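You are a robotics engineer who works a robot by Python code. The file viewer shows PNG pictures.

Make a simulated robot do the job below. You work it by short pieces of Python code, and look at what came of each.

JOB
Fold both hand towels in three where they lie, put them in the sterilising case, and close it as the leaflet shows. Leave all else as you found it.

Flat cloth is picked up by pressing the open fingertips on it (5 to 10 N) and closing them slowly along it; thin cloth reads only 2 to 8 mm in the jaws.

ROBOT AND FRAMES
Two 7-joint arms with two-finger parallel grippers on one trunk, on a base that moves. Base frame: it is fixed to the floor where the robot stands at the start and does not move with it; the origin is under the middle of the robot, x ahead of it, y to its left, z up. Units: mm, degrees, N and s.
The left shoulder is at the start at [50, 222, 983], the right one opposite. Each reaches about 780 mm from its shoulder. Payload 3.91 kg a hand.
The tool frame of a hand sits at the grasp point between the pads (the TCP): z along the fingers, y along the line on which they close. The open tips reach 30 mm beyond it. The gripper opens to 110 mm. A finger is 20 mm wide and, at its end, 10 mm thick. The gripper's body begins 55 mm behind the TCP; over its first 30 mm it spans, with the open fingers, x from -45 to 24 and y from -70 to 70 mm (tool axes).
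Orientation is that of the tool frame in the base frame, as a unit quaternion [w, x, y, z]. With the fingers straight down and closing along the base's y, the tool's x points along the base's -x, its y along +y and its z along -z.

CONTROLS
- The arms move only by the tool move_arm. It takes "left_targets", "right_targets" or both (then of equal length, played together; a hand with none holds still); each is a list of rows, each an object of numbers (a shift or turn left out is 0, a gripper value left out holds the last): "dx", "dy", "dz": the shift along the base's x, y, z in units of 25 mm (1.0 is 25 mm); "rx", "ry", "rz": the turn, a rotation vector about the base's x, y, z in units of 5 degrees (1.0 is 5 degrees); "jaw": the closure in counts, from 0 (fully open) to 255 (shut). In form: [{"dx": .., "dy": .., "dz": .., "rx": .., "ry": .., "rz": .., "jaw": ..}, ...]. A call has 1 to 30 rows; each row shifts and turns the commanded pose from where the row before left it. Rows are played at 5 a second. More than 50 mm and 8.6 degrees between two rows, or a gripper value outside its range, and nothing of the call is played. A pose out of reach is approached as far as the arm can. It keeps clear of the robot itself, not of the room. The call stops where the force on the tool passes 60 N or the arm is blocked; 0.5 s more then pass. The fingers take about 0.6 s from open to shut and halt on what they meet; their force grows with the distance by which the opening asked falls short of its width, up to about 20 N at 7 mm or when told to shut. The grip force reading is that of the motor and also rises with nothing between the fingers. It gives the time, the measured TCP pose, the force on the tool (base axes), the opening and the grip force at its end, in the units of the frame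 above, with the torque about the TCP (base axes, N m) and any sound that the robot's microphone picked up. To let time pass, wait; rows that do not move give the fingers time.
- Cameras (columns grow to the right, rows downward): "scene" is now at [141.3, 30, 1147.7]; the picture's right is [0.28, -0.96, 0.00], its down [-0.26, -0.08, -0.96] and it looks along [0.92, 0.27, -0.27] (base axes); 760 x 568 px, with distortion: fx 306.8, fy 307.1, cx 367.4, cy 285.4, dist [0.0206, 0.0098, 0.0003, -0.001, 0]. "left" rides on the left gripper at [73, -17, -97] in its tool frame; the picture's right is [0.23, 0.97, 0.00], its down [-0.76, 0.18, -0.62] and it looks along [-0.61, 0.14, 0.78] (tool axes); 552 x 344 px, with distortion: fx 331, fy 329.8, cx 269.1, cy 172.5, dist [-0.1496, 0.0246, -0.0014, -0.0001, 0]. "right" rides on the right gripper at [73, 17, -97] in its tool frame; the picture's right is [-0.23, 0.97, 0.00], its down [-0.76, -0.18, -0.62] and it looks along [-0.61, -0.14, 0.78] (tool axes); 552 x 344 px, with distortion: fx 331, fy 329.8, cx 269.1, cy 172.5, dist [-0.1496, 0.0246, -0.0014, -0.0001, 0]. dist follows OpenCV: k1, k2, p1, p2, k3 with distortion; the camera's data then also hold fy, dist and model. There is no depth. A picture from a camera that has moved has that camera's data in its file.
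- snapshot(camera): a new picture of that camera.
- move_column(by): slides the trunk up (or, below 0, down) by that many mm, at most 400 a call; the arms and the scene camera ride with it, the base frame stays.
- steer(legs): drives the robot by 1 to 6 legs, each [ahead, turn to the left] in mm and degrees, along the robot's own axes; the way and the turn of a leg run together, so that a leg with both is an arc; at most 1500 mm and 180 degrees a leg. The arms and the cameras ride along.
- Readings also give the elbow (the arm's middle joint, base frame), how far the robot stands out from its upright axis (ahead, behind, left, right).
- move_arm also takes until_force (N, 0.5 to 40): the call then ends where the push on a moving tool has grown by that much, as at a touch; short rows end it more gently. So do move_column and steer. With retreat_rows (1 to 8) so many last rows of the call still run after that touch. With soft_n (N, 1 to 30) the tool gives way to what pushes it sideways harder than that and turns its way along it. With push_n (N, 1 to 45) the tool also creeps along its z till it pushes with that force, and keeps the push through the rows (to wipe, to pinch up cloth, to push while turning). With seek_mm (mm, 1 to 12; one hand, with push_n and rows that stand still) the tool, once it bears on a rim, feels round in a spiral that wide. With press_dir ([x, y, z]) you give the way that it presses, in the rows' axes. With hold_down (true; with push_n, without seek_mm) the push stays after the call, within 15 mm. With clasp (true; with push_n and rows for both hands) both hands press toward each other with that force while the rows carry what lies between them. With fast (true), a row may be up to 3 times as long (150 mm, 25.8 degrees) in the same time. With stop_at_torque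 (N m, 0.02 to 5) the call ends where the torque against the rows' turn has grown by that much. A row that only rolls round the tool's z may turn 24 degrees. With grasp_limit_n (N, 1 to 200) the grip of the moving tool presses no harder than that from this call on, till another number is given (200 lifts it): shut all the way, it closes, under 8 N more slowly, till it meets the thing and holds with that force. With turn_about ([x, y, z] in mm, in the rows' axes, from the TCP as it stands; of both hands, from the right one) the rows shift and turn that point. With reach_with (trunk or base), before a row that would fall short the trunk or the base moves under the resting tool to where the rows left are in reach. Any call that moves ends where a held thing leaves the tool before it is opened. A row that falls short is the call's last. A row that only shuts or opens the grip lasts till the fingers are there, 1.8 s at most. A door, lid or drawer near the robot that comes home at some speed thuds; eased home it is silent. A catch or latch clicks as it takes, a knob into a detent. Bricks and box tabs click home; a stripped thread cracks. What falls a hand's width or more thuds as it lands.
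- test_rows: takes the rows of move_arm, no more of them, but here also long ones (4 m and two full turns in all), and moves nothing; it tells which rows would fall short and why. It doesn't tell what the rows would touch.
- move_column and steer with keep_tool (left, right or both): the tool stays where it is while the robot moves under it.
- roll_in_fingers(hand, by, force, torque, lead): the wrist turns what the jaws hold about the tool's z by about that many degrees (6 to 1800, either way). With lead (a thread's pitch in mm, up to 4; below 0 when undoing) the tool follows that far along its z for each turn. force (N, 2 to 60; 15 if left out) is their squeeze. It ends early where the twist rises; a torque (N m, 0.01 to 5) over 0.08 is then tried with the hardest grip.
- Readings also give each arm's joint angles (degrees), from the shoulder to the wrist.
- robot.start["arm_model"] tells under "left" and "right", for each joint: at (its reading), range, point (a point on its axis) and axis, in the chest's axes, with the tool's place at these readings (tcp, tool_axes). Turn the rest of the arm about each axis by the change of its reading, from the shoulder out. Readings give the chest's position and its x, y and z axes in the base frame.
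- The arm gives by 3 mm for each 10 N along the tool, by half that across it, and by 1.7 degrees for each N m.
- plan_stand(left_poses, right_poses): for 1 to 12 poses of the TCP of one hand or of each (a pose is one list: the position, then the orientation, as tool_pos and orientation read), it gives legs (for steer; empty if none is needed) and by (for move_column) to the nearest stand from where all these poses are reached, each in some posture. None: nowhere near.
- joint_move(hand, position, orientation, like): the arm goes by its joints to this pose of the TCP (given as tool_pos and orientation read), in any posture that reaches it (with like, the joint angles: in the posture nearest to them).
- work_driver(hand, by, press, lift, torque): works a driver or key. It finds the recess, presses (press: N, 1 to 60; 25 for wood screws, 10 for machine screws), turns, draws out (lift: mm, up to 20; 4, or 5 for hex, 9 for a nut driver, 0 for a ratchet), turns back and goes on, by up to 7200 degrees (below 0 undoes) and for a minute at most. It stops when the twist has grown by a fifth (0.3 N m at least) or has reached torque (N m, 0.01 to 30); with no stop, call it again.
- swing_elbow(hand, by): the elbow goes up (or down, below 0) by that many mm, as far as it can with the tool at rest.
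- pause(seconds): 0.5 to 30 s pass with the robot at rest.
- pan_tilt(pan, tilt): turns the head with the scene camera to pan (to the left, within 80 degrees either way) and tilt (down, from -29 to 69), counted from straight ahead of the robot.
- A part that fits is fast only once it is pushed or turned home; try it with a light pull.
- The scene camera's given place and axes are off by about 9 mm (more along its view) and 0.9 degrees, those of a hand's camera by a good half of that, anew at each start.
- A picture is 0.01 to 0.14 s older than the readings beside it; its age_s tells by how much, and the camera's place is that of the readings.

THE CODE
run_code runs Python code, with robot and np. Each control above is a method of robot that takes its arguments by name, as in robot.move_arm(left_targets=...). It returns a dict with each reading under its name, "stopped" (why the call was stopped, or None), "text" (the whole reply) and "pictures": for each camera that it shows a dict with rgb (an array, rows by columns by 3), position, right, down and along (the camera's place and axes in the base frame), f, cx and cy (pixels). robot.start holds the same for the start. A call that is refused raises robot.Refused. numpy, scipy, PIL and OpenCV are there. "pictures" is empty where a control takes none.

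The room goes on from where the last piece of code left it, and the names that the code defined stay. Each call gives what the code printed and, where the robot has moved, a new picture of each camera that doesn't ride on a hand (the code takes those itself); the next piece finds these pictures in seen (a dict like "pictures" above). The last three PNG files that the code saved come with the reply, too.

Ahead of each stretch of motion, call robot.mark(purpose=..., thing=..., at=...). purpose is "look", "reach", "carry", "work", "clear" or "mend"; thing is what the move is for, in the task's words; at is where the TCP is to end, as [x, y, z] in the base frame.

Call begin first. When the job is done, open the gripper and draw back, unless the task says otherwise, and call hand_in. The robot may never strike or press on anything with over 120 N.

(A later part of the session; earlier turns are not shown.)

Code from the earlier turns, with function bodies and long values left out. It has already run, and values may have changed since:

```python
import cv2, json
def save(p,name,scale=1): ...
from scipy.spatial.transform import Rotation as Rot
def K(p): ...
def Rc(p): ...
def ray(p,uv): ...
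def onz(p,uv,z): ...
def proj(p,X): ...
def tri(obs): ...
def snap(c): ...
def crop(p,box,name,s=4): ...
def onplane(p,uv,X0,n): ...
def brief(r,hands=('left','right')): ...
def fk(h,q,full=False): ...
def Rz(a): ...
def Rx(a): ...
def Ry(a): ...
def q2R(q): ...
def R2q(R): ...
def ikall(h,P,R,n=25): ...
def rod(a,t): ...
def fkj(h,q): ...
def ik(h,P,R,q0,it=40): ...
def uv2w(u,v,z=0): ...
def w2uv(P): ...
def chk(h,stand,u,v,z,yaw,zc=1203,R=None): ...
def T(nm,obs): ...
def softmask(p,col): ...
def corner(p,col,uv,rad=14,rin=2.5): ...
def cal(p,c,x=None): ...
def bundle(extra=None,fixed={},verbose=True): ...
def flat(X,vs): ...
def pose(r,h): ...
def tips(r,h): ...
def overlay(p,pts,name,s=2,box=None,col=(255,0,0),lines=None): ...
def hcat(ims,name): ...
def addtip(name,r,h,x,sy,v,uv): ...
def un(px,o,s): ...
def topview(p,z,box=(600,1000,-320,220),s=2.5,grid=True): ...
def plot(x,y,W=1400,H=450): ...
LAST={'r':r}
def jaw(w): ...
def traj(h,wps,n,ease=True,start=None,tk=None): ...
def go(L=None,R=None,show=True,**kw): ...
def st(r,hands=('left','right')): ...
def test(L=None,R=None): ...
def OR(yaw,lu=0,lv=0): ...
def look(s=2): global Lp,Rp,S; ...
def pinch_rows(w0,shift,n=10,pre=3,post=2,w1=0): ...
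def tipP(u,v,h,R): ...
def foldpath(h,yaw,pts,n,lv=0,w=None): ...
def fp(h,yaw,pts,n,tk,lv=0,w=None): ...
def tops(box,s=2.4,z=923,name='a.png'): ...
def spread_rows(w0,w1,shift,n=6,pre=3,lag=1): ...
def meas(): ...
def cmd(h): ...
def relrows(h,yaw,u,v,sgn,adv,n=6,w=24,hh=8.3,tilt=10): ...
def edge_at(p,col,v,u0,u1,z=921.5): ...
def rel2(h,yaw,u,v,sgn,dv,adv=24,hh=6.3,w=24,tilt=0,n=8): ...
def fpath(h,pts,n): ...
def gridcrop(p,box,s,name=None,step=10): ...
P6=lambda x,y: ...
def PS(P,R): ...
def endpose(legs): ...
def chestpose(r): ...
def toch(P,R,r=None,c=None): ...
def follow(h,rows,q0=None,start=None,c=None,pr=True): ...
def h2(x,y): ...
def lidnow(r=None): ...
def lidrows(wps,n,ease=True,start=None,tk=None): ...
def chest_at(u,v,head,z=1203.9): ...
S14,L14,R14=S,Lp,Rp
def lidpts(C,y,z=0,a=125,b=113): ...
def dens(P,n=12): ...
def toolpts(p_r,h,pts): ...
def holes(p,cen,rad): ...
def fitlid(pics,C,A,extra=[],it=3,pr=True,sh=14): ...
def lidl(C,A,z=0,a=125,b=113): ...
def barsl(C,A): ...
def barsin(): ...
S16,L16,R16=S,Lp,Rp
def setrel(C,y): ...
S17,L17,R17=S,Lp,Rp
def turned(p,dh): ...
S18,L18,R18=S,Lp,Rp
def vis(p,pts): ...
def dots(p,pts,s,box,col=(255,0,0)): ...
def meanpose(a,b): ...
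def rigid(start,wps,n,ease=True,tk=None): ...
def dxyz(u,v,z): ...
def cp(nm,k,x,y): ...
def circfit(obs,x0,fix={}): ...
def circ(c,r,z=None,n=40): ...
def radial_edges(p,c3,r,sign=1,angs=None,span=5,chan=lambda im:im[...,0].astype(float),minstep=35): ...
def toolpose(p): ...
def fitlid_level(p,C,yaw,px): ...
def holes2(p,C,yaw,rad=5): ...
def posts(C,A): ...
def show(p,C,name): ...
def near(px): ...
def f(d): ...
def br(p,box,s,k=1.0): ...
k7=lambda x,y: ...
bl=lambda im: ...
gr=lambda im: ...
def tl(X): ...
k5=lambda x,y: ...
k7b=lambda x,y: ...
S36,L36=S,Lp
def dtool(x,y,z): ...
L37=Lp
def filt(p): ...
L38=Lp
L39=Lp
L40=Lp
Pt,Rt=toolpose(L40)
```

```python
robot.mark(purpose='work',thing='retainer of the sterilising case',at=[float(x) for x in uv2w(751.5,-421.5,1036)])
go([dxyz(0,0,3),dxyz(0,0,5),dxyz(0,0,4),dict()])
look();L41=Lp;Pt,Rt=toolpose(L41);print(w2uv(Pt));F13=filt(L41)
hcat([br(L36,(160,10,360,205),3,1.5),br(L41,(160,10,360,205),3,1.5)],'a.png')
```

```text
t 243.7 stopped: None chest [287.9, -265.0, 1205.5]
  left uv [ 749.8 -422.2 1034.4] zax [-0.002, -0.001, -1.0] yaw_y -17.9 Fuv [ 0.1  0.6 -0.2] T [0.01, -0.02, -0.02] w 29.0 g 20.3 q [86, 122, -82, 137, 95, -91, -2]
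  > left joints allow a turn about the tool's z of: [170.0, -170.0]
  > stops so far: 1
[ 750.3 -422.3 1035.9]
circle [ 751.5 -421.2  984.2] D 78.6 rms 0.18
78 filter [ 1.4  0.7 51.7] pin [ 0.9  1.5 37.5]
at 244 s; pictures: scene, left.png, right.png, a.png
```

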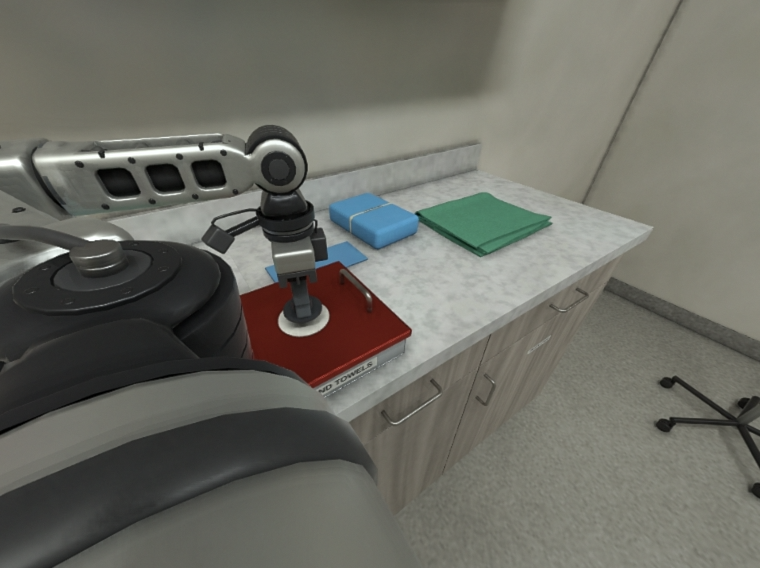

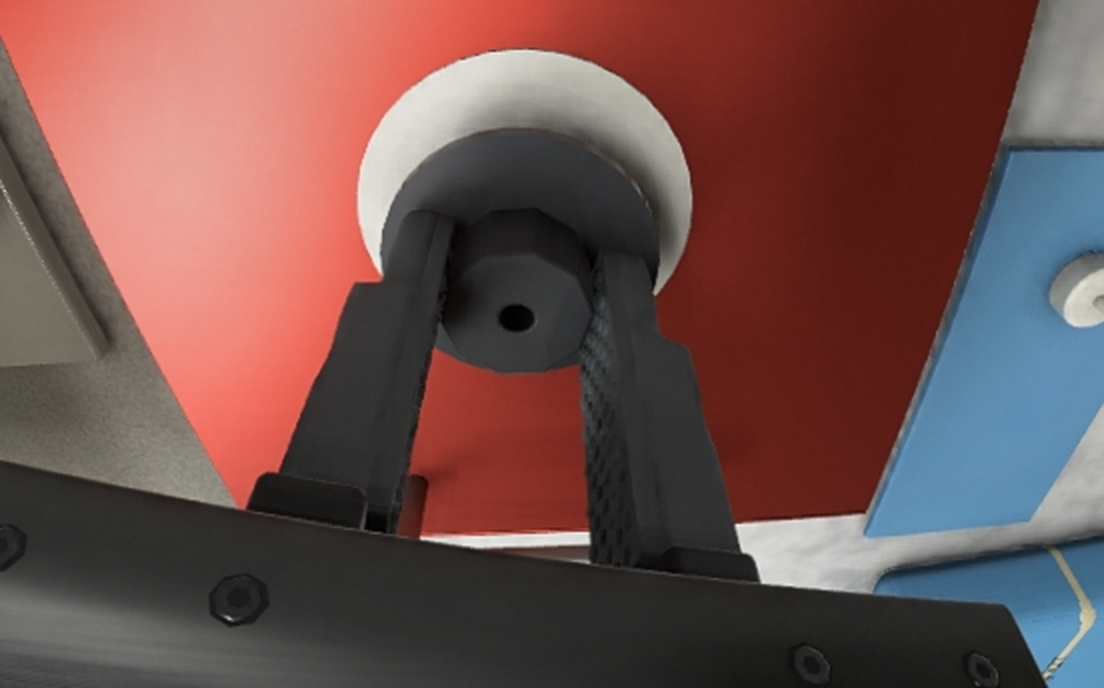

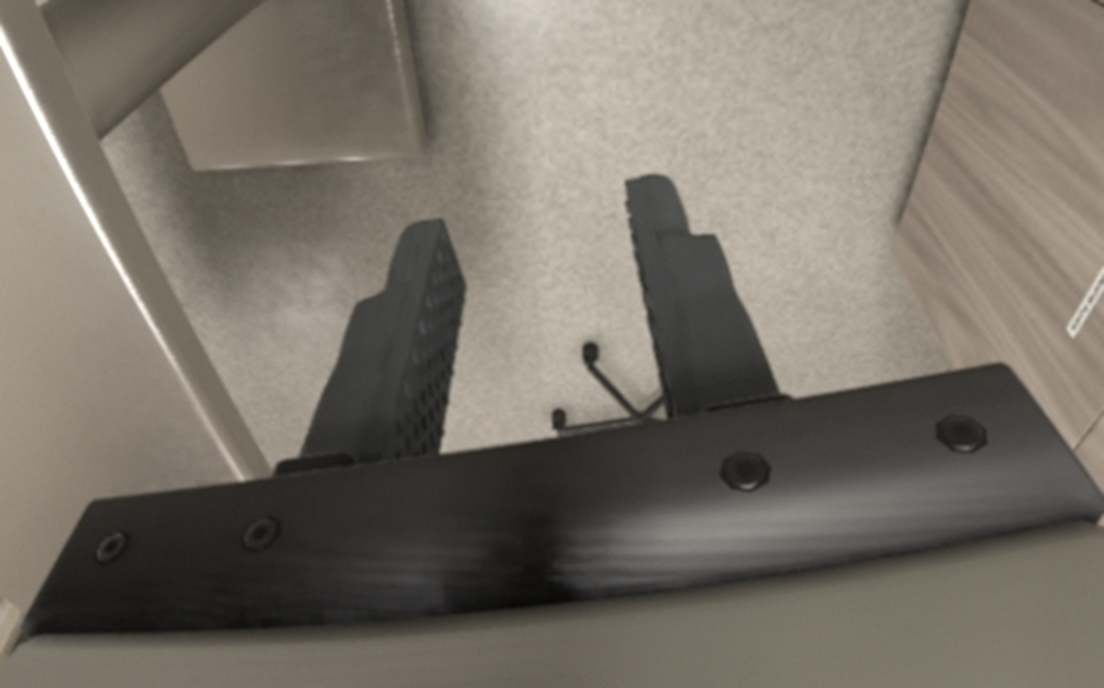

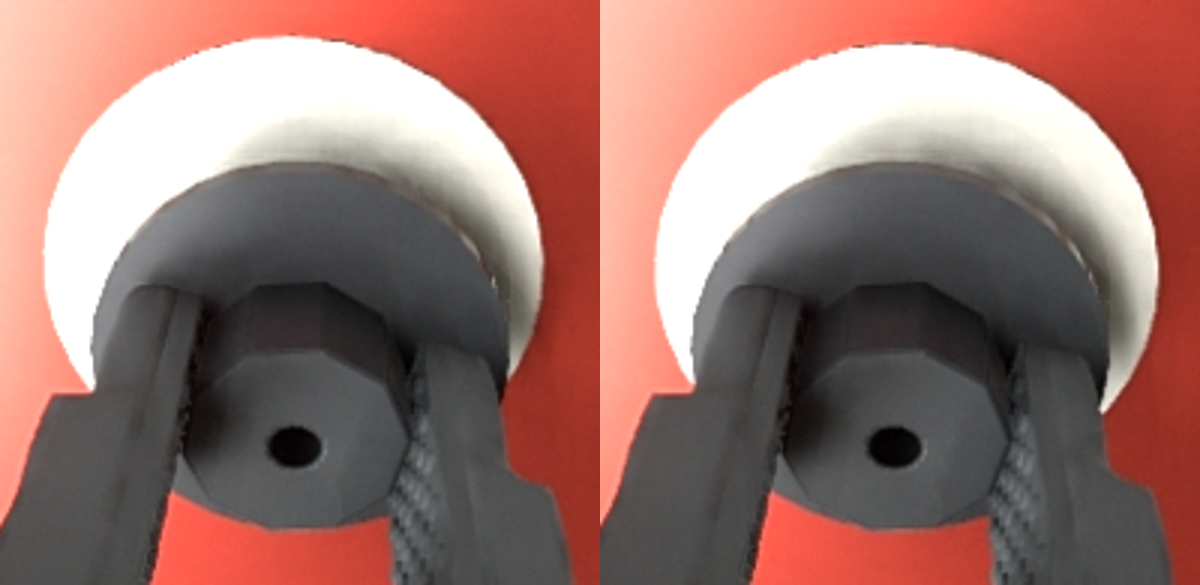

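```python
robot.mark(purpose='work',thing='retainer of the sterilising case',at=[float(x) for x in uv2w(751.5,-421.5,1019)])
r=go([dtool(-0.1,0.5,-2.5),dtool(0,0.1,1.5)]+[dtool(0,0,3.4)]*4,until_force=8)
look();Pt,Rt=toolpose(Lp);F14=filt(Lp)
if tl(F14[:3])[2]<42:
    r=go([dict()]*11,push_n=45)
    look();L42=Lp;Pt,Rt=toolpose(L42);print(w2uv(Pt));F15=filt(L42)
    hcat([br(L38,(160,20,360,205),3,1.5),br(L42,(160,20,360,205),3,1.5)],'a.png')
```

```text
t 245.4 stopped: None chest [287.9, -265.0, 1205.5]
  left uv [ 749.  -422.9 1023.4] zax [0.0, 0.0, -1.0] yaw_y -18.0 Fuv [ 0.3 -0.7 -0.3] T [0.02, -0.02, 0.04] w 29.0 g 19.9 q [84, 122, -84, 137, 93, -88, -2]
  > left joints allow a turn about the tool's z of: [170.0, -170.0]
  > stops so far: 1
circle [ 751.5 -421.2  983. ] D 78.6 rms 0.49
97 filter [ 1.5  0.5 39.8] pin [ 1.1  1.2 25.6]
t 247.7 stopped: None chest [285.0, -264.7, 1204.4]
  left uv [ 749.5 -422.4 1021. ] zax [0.004, -0.005, -1.0] yaw_y -17.8 Fuv [ 4.9  2.1 44.9] T [0.59, 0.44, 0.02] w 29.0 g 19.8 q [84, 122, -85, 136, 92, -87, -2]
  > left_mean force: [3.26, 2.04, 37.04]
  > right_mean force: [0.11, 0.01, -0.08]
  > left joints allow a turn about the tool's z of: [170.0, -170.0]
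  > stops so far: 1
[ 752.1 -421.7 1021.6]
circle [ 752.7 -420.2  983.6] D 78.6 rms 0.37
96 filter [ 1.6  0.1 38. ] pin [ 1.1  0.8 23.8]
at 248 s; pictures: scene, left.png, right.png, a.png
```

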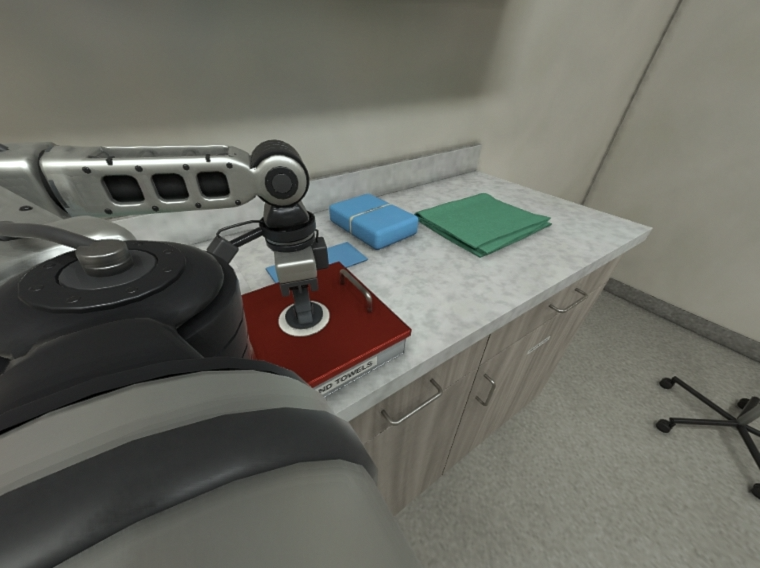

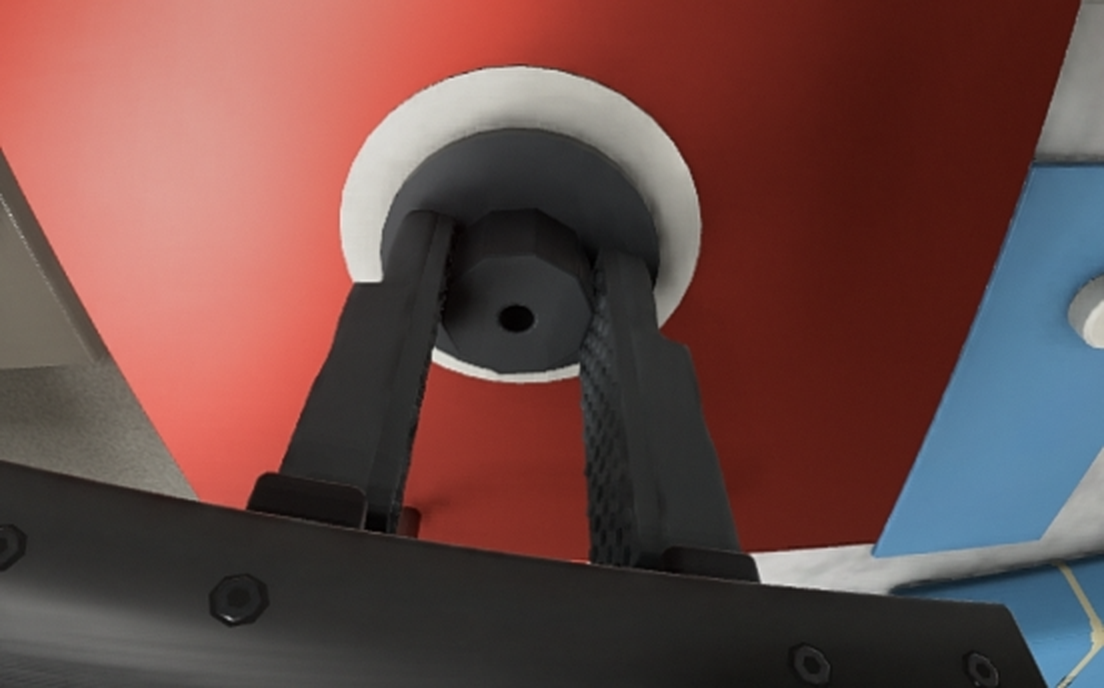

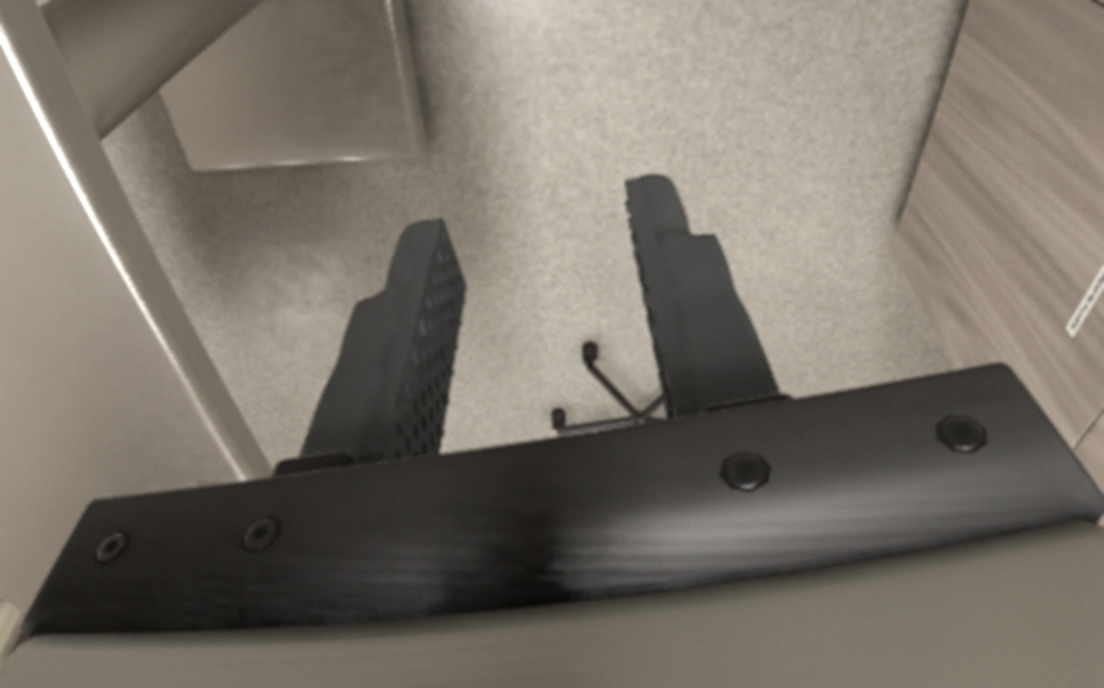

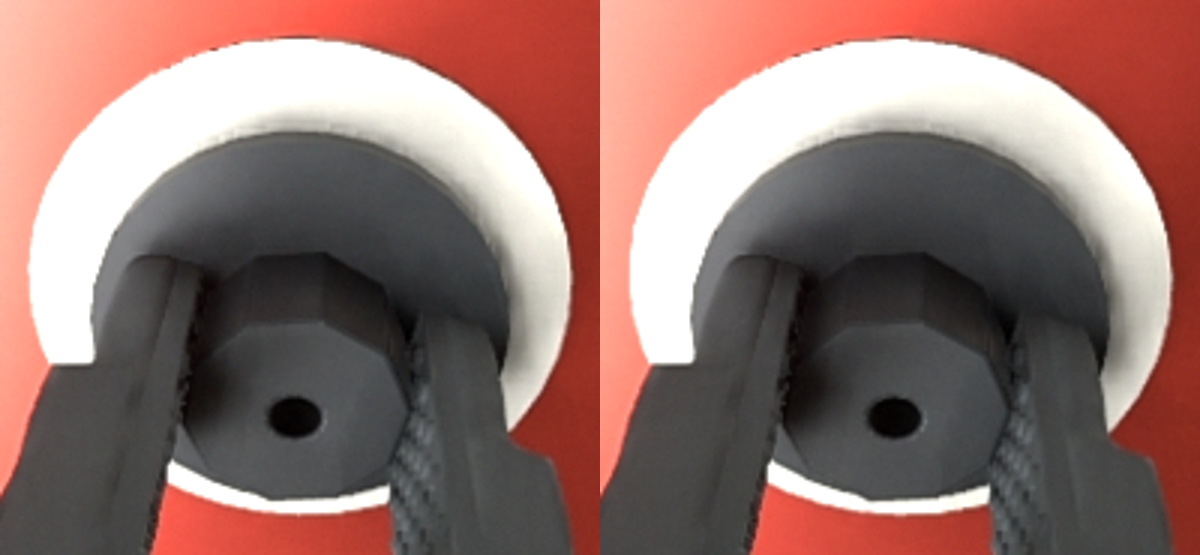

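```python
robot.mark(purpose='work',thing='retainer of the sterilising case',at=[float(x) for x in uv2w(751.5,-421.5,1021)])
r=go([dxyz(-0.3,-0.1,5),dxyz(-0.3,-0.1,5),dxyz(-0.1,-0.1,4),dict(),dict(),dict(),dict()])
look();Pt,Rt=toolpose(Lp);F=filt(Lp);print([round(float(x),2) for x in tl(F[:3])])
```

```text
t 249.2 stopped: None chest [287.4, -265.6, 1203.9]
  left uv [ 749.7 -422.5 1021.1] zax [0.001, -0.002, -1.0] yaw_y -17.8 Fuv [-0.4  0.9  7.7] T [0.05, 0.03, 0.03] w 29.0 g 19.9 q [83, 122, -84, 137, 92, -87, -2]
  > left_mean force: [0.54, 0.91, 6.84]
  > right_mean force: [-0.42, 0.02, -0.08]
  > left joints allow a turn about the tool's z of: [170.0, -170.0]
  > stops so far: 1
circle [ 752.9 -421.1  983. ] D 78.6 rms 0.34
96 filter [ 1.6  0.1 38. ] pin [ 1.1  0.9 23.9]
[1.57, 0.13, 38.05]
at 249 s; pictures: scene, left.png, right.png
```

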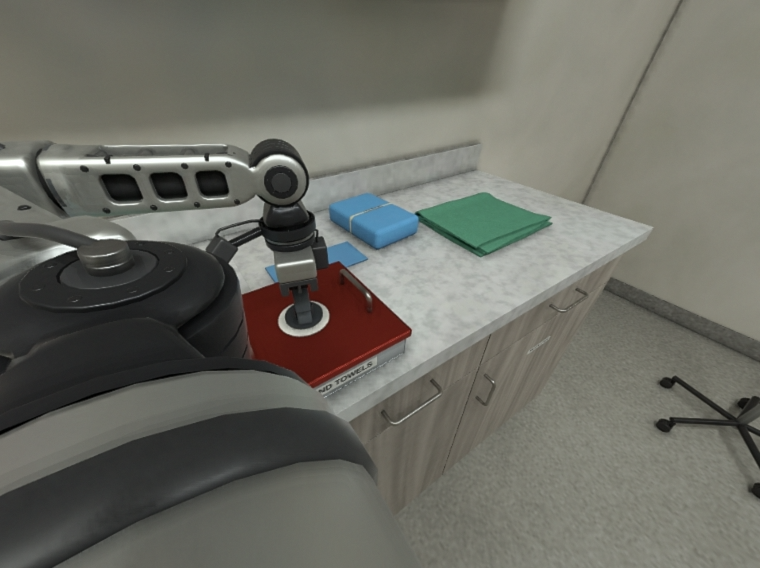

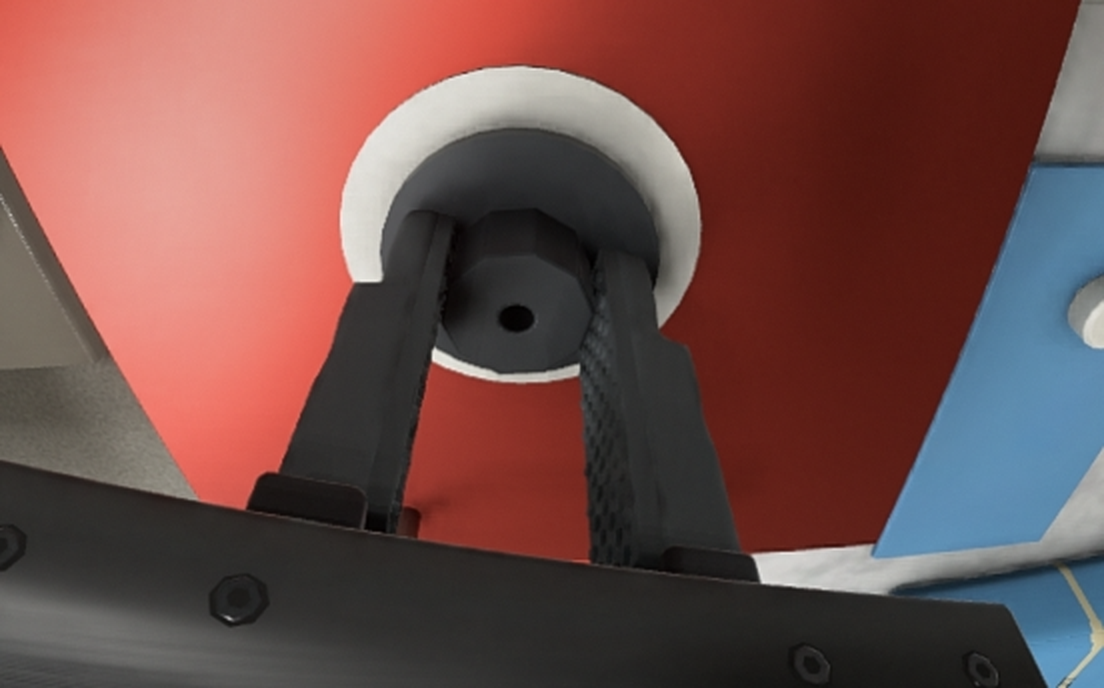

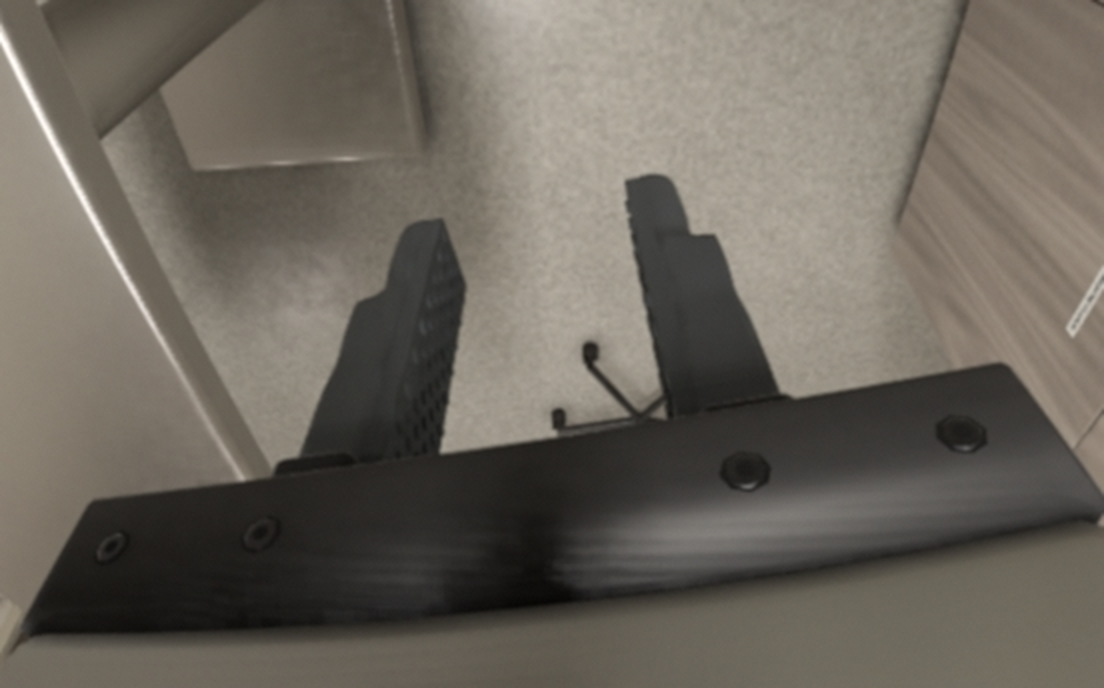

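```python
r=go([dxyz(0,0,2.2),dxyz(0,0,1.0),dict(),dict(),dict(),dict(),dict()])
look();Pt,Rt=toolpose(Lp);F=filt(Lp);print([round(float(x),2) for x in tl(F[:3])])
```

```text
t 250.7 stopped: None chest [287.9, -265.8, 1203.8]
  left uv [ 750.6 -422.5 1020.5] zax [0.0, 0.003, -1.0] yaw_y -18.2 Fuv [-0.   0.2 -0.5] T [-0.16, 0.15, -0.01] w 29.0 g 20.0 q [83, 122, -84, 137, 92, -88, -2]
  > left_mean force: [0.56, 0.3, -0.74]
  > right_mean force: [0.03, -0.23, -0.38]
  > left joints allow a turn about the tool's z of: [170.0, -170.0]
  > stops so far: 1
circle [ 750.7 -421.6  983.7] D 78.6 rms 0.95
97 filter [ 1.5  0.1 38.1] pin [ 1.1  0.8 23.9]
[1.51, 0.13, 38.11]
at 251 s; pictures: scene, left.png, right.png
```

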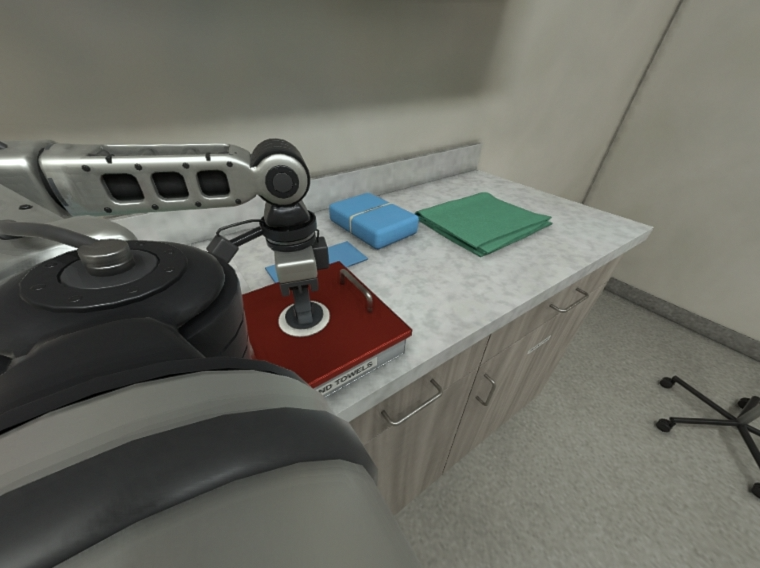

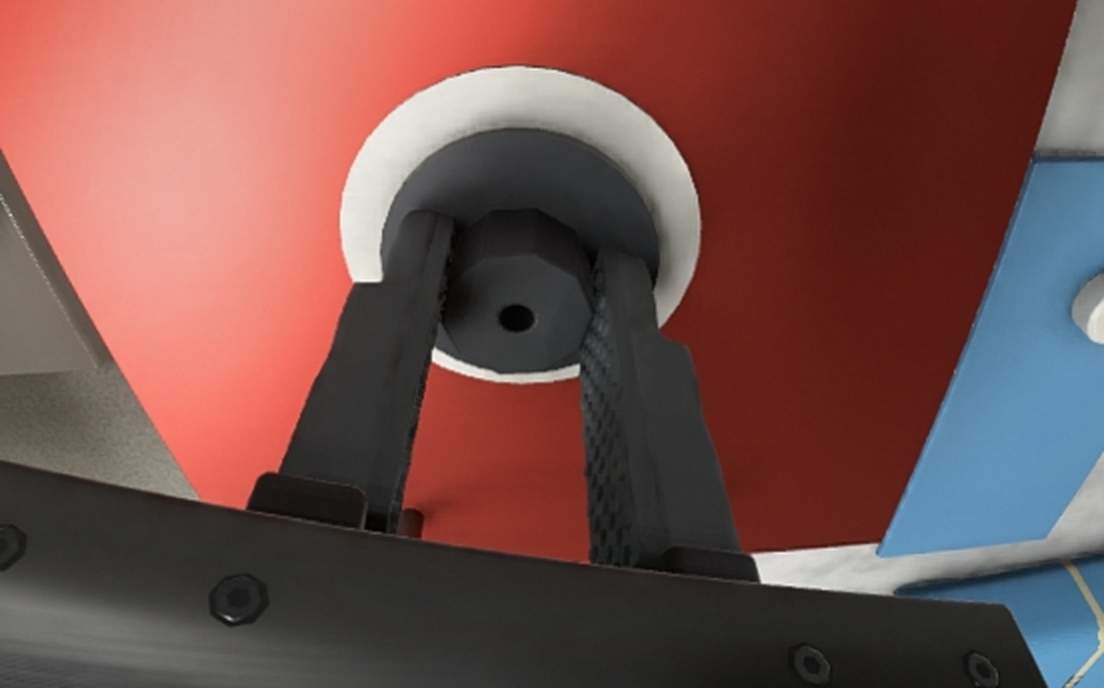

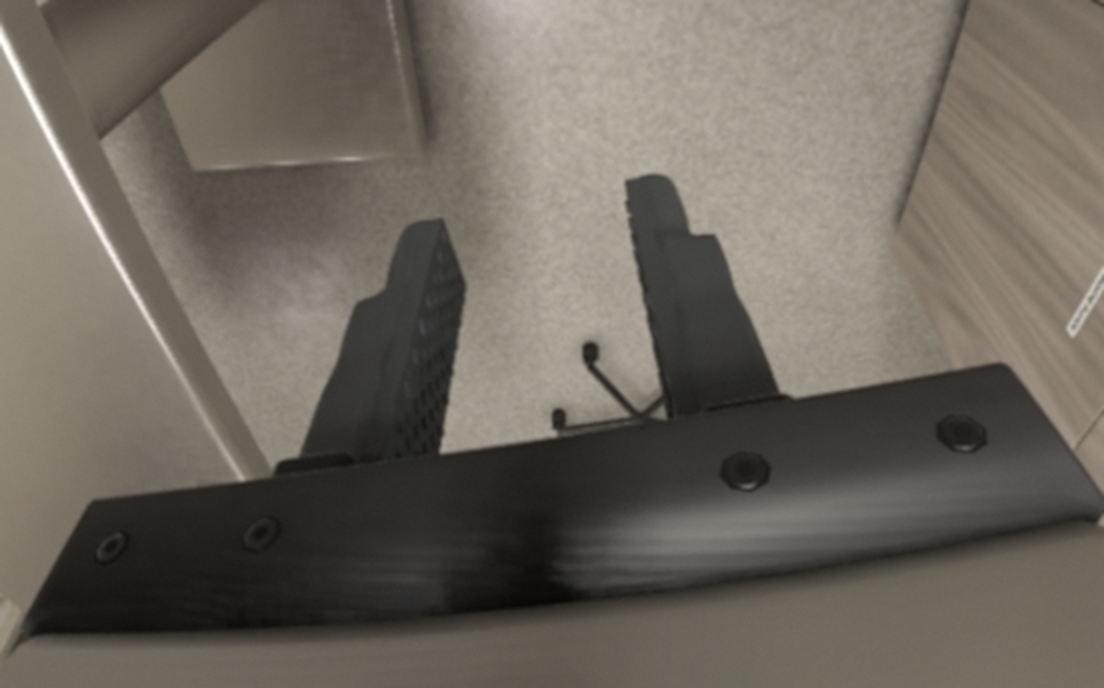

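```python
L43=Lp
r=robot.pause(seconds=0.6);LAST['r']=r;st(r,['left'])
def shift(a,b,box):
    A=cv2.cvtColor(a['rgb'],cv2.COLOR_RGB2GRAY).astype(np.float32)[box[1]:box[3],box[0]:box[2]];B=cv2.cvtColor(b['rgb'],cv2.COLOR_RGB2GRAY).astype(np.float32)[box[1]:box[3],box[0]:box[2]]
    W=np.eye(2,3,dtype=np.float32);cc,W=cv2.findTransformECC(A,B,W,cv2.MOTION_TRANSLATION,(3,100,1e-5),None,3);return [round(float(x),2) for x in W[:,2]]
def edge(p,y,x0,x1):
    v=(p['rgb'][y-2:y+3,x0:x1,0].astype(float)-p['rgb'][y-2:y+3,x0:x1,2]).mean(0);g=np.abs(np.gradient(v));k=g.argmax();w=g[max(k-2,0):k+3];return round(x0+float((w*np.arange(max(k-2,0),k+3)).sum()/w.sum()),2)
for nm,a,b in(('37->38',L37,L38),('38->39',L38,L39),('39->40',L39,L40),('42->43',L42,L43),('39->43',L39,L43)):
    print(nm,'stand',shift(a,b,(525,130,552,185)),'pack band',shift(a,b,(515,275,552,335)),'table foot',shift(a,b,(20,160,58,195)),'lid post',shift(a,b,(201,246,222,266)),
      'lid right edge',[round(edge(b,y,x0,x1)-edge(a,y,x0,x1),2) for y,x0,x1 in((10,520,550),(150,475,505),(260,430,460))],'lid left edge',[round(edge(b,y,x0,x1)-edge(a,y,x0,x1),2) for y,x0,x1 in((120,10,40),(220,70,100))])
```

```text
t 251.3 stopped: None chest [287.9, -265.8, 1203.8]
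  left uv [ 750.6 -422.5 1020.5] zax [0.0, 0.003, -1.0] yaw_y -18.2 Fuv [1.  0.6 0.2] T [-0.13, 0.15, -0.03] w 29.0 g 19.9 q [83, 122, -84, 137, 92, -88, -2]
  > left_mean force: [0.85, 0.81, -0.64]
  > right_mean force: [-0.06, -0.51, 0.04]
  > stops so far: 1
37->38 stand [-0.31, -0.31] pack band [-0.48, -0.57] table foot [-0.4, -0.31] lid post [-0.13, -0.14] lid right edge [0.11, -0.15, -0.67] lid left edge [-0.11, -0.11]
38->39 stand [1.58, -0.71] pack band [1.01, 0.33] table foot [0.19, -0.09] lid post [-0.18, 0.27] lid right edge [0.0, 0.2, 0.65] lid left edge [0.66, 0.03]
39->40 stand [-1.44, -2.12] pack band [-0.87, -1.75] table foot [3.22, -0.75] lid post [0.44, -2.77] lid right edge [-3.74, -3.04, -2.58] lid left edge [3.33, 3.09]
42->43 stand [1.82, -1.92] pack band [2.78, -0.41] table foot [1.76, 2.74] lid post [1.36, 1.19] lid right edge [-1.8, 0.14, 2.05] lid left edge [-0.06, 0.18]
39->43 stand [2.08, -2.15] pack band [2.68, -1.09] table foot [1.03, 2.03] lid post [1.35, 0.93] lid right edge [-1.59, 0.06, 1.34] lid left edge [-0.69, 0.15]
at 251 s; pictures: scene
```

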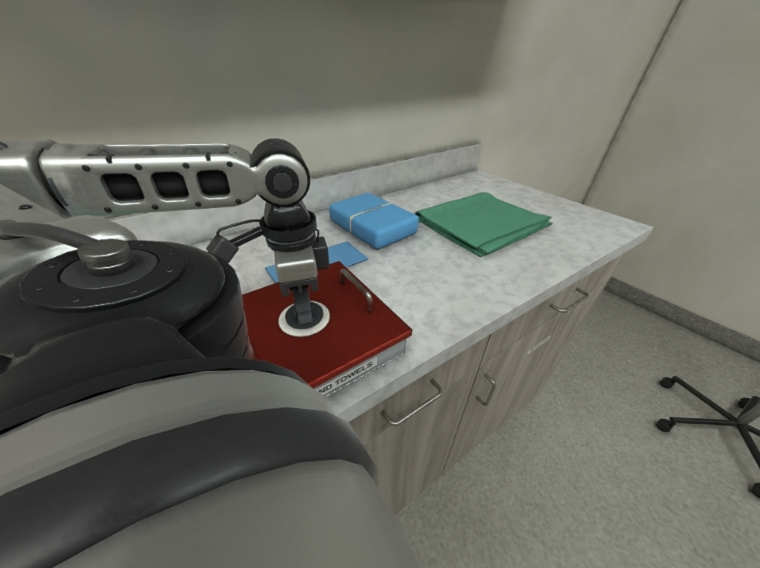

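```python
r=go([dxyz(0,0,0.5),dict(),dict(),dict(),dict(),dict()])
look();L44=Lp;Pt,Rt=toolpose(Lp);F=filt(Lp);print([round(float(x),2) for x in tl(F[:3])])
def cmp(a,b): print('stand',shift(a,b,(525,130,552,185)),'pack band',shift(a,b,(515,275,552,335)),'table foot',shift(a,b,(20,160,58,195)),'lid post',shift(a,b,(201,246,222,266)),
      'lid right edge',[round(edge(b,y,x0,x1)-edge(a,y,x0,x1),2) for y,x0,x1 in((10,520,550),(150,475,505),(260,430,460))],'lid left edge',[round(edge(b,y,x0,x1)-edge(a,y,x0,x1),2) for y,x0,x1 in((120,10,40),(220,70,100))])
cmp(L43,L44)
```

```text
t 252.6 stopped: None chest [287.9, -266.0, 1203.8]
  left uv [ 750.5 -422.7 1020.8] zax [0.002, 0.004, -1.0] yaw_y -18.2 Fuv [ 0.9 -0.4 -3.2] T [-0.06, 0.11, 0.02] w 29.0 g 20.0 q [83, 122, -84, 137, 93, -88, -2]
  > left_mean force: [0.4, 0.05, -2.68]
  > right_mean force: [0.2, -0.01, 0.01]
  > left joints allow a turn about the tool's z of: [170.0, -170.0]
  > stops so far: 1
circle [ 750.7 -421.8  983.8] D 78.6 rms 0.89
97 filter [ 1.5  0.1 38.2] pin [ 1.1  0.8 24. ]
[1.49, 0.13, 38.19]
stand [-0.13, -0.34] pack band [0.1, 0.07] table foot [0.35, 0.38] lid post [0.06, 0.1] lid right edge [-0.06, -0.04, -0.01] lid left edge [-0.01, 0.01]
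at 253 s; pictures: scene, left.png, right.png
```

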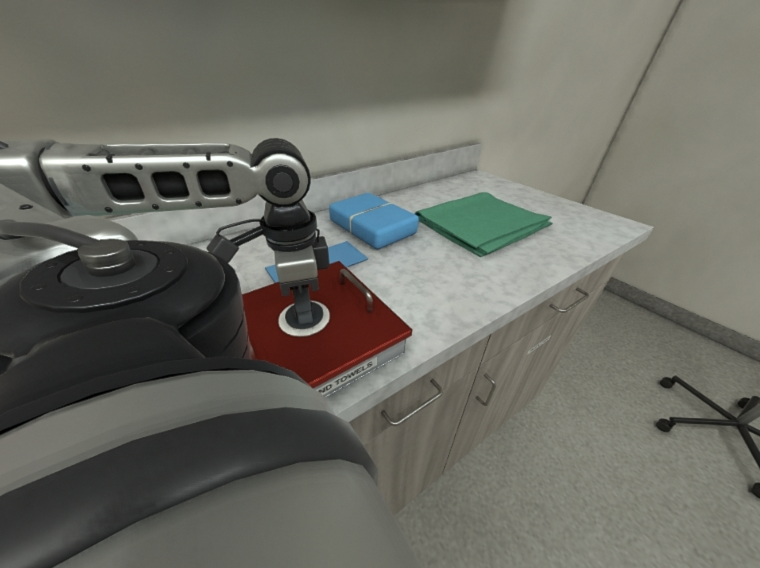

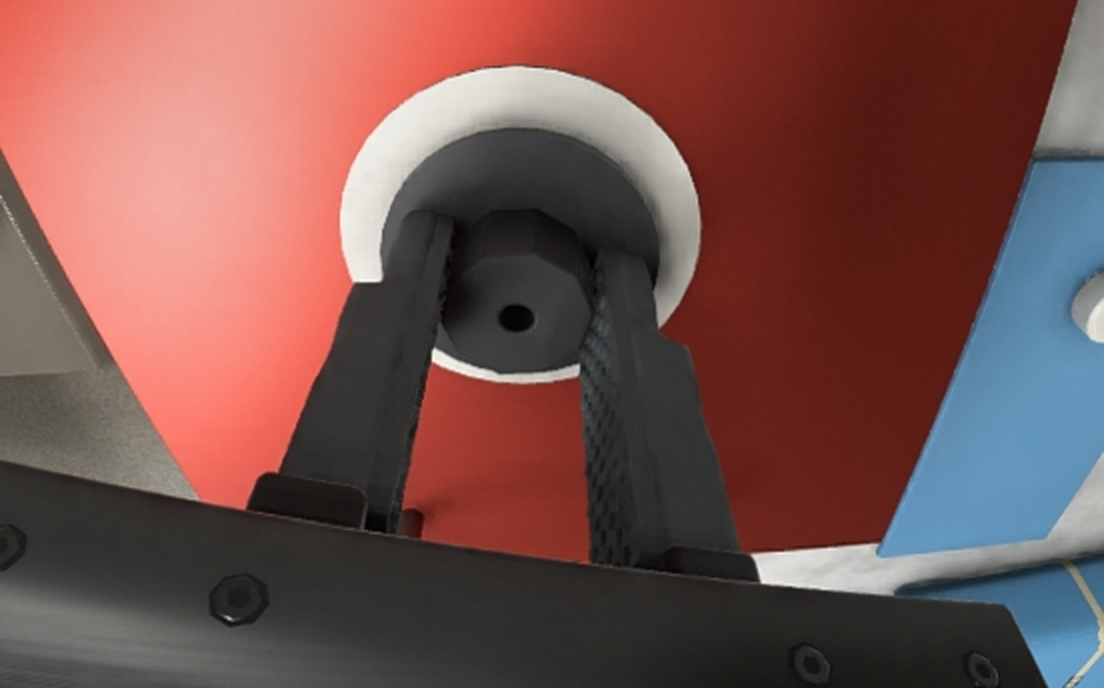

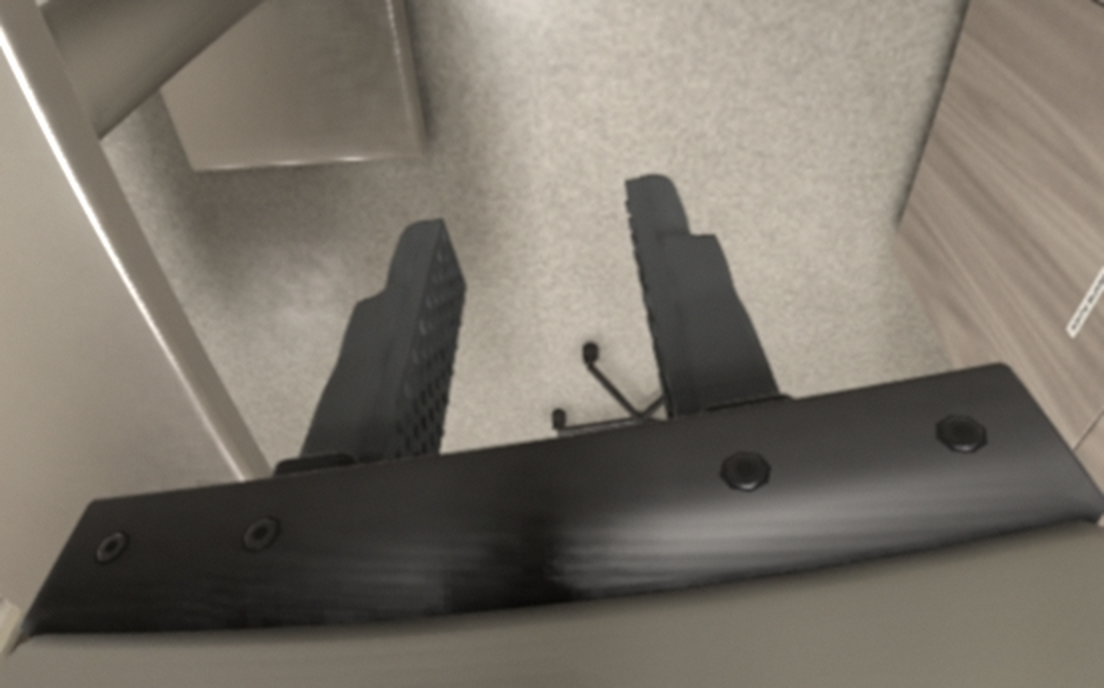

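```python
r=go([dxyz(0,0,0.4),dxyz(0,0,0.4),dxyz(0,0,0.3),dict(),dict(),dict(),dict()])
look();L45=Lp;Pt,Rt=toolpose(Lp);F=filt(Lp);print([round(float(x),2) for x in tl(F[:3])])
cmp(L44,L45)
```

```text
t 254.1 stopped: None chest [287.8, -265.9, 1203.9]
  left uv [ 749.4 -422.9 1023. ] zax [0.005, 0.007, -1.0] yaw_y -18.3 Fuv [ 0.4  0.8 -0.4] T [0.02, 0.02, 0.0] w 29.0 g 20.1 q [83, 122, -84, 137, 93, -88, -2]
  > left_mean force: [-0.24, 0.15, -0.06]
  > right_mean force: [0.26, -0.01, 0.22]
  > left joints allow a turn about the tool's z of: [170.0, -170.0]
  > stops so far: 1
circle [ 751.3 -421.4  983.6] D 78.6 rms 0.19
94 filter [ 1.6  0.2 40.2] pin [ 1.3  1.  26. ]
[1.63, 0.24, 40.25]
stand [-1.98, -1.71] pack band [-0.95, -1.52] table foot [3.07, 0.11] lid post [0.57, -2.15] lid right edge [-4.19, -3.0, -1.93] lid left edge [3.2, 2.72]
at 254 s; pictures: scene, left.png, right.png
```

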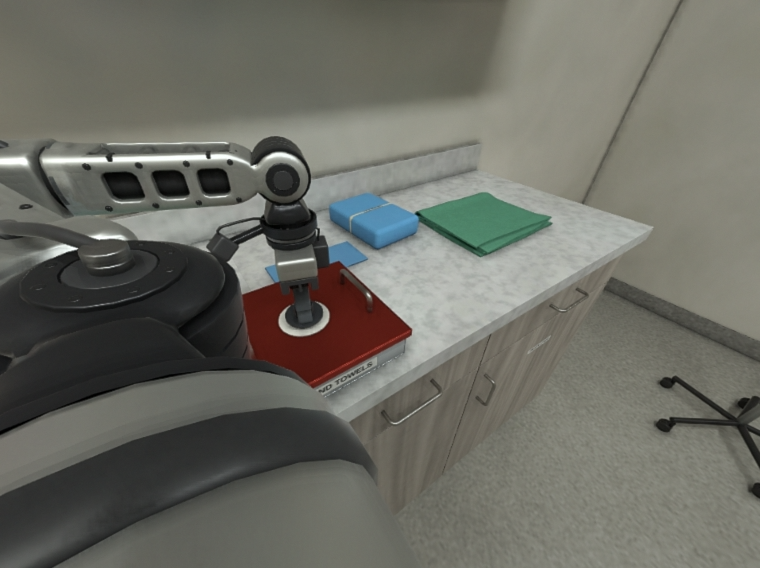

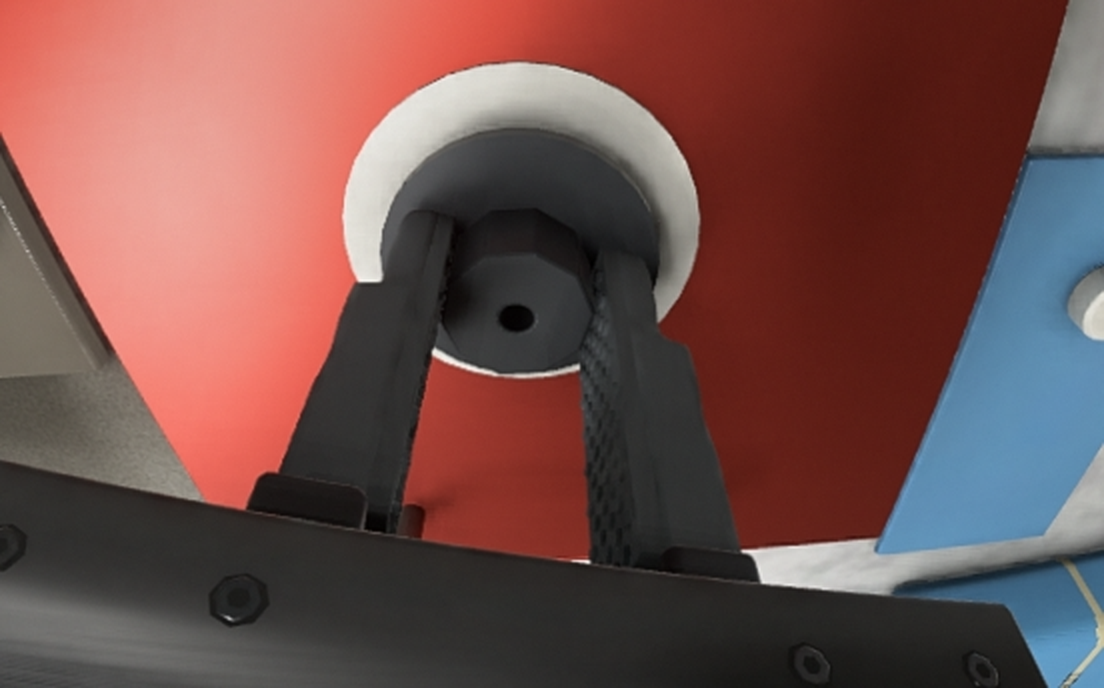

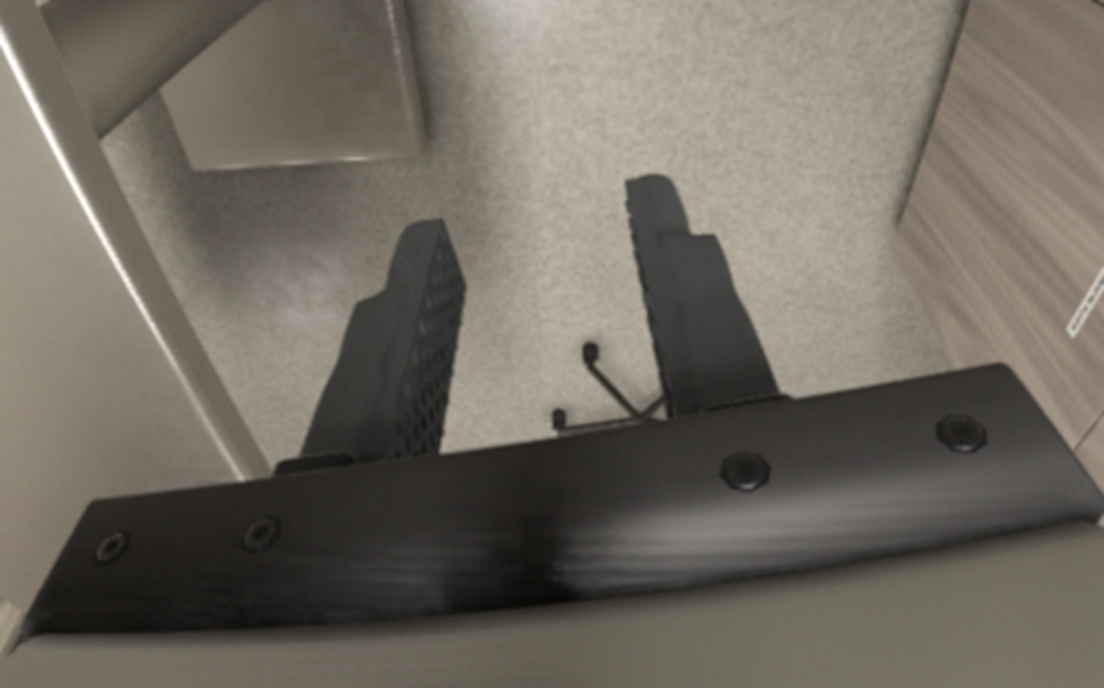

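```python
robot.mark(purpose='work',thing='retainer of the sterilising case',at=[float(x) for x in uv2w(751.5,-421.5,1036)])
P,R=pose(LAST['r'],'left');rv=np.degrees(Rot.from_matrix(OR(-108.2)@R.T).as_rotvec());print(rv)
rows=[dxyz(0,0,3.5),dxyz(0,0,5.5),dxyz(0,0,4.5),dict()]
for x in rows[1:3]: x.update(rx=rv[0]/10*0.8,ry=rv[1]/10*0.8)
go(rows)
look();L46=Lp;Pt,Rt=toolpose(Lp);F=filt(Lp);ft=tl(F[:3]);print([round(float(x),2) for x in ft])
```

```text
[-0.3  0.3  0.1]
t 255.3 stopped: None chest [287.8, -265.9, 1203.8]
  left uv [ 751.1 -422.9 1037.4] zax [0.001, -0.002, -1.0] yaw_y -18.3 Fuv [ 0.6 -0.5 -0.4] T [-0.01, -0.03, -0.01] w 29.0 g 20.3 q [84, 122, -81, 137, 95, -90, -2]
  > left joints allow a turn about the tool's z of: [170.0, -170.0]
  > stops so far: 1
circle [ 751.8 -421.1  983.4] D 78.6 rms 0.19
77 filter [ 1.6  0.2 53.5] pin [ 1.2  0.9 39.3]
[1.64, 0.23, 53.54]
at 255 s; pictures: scene, left.png, right.png
```

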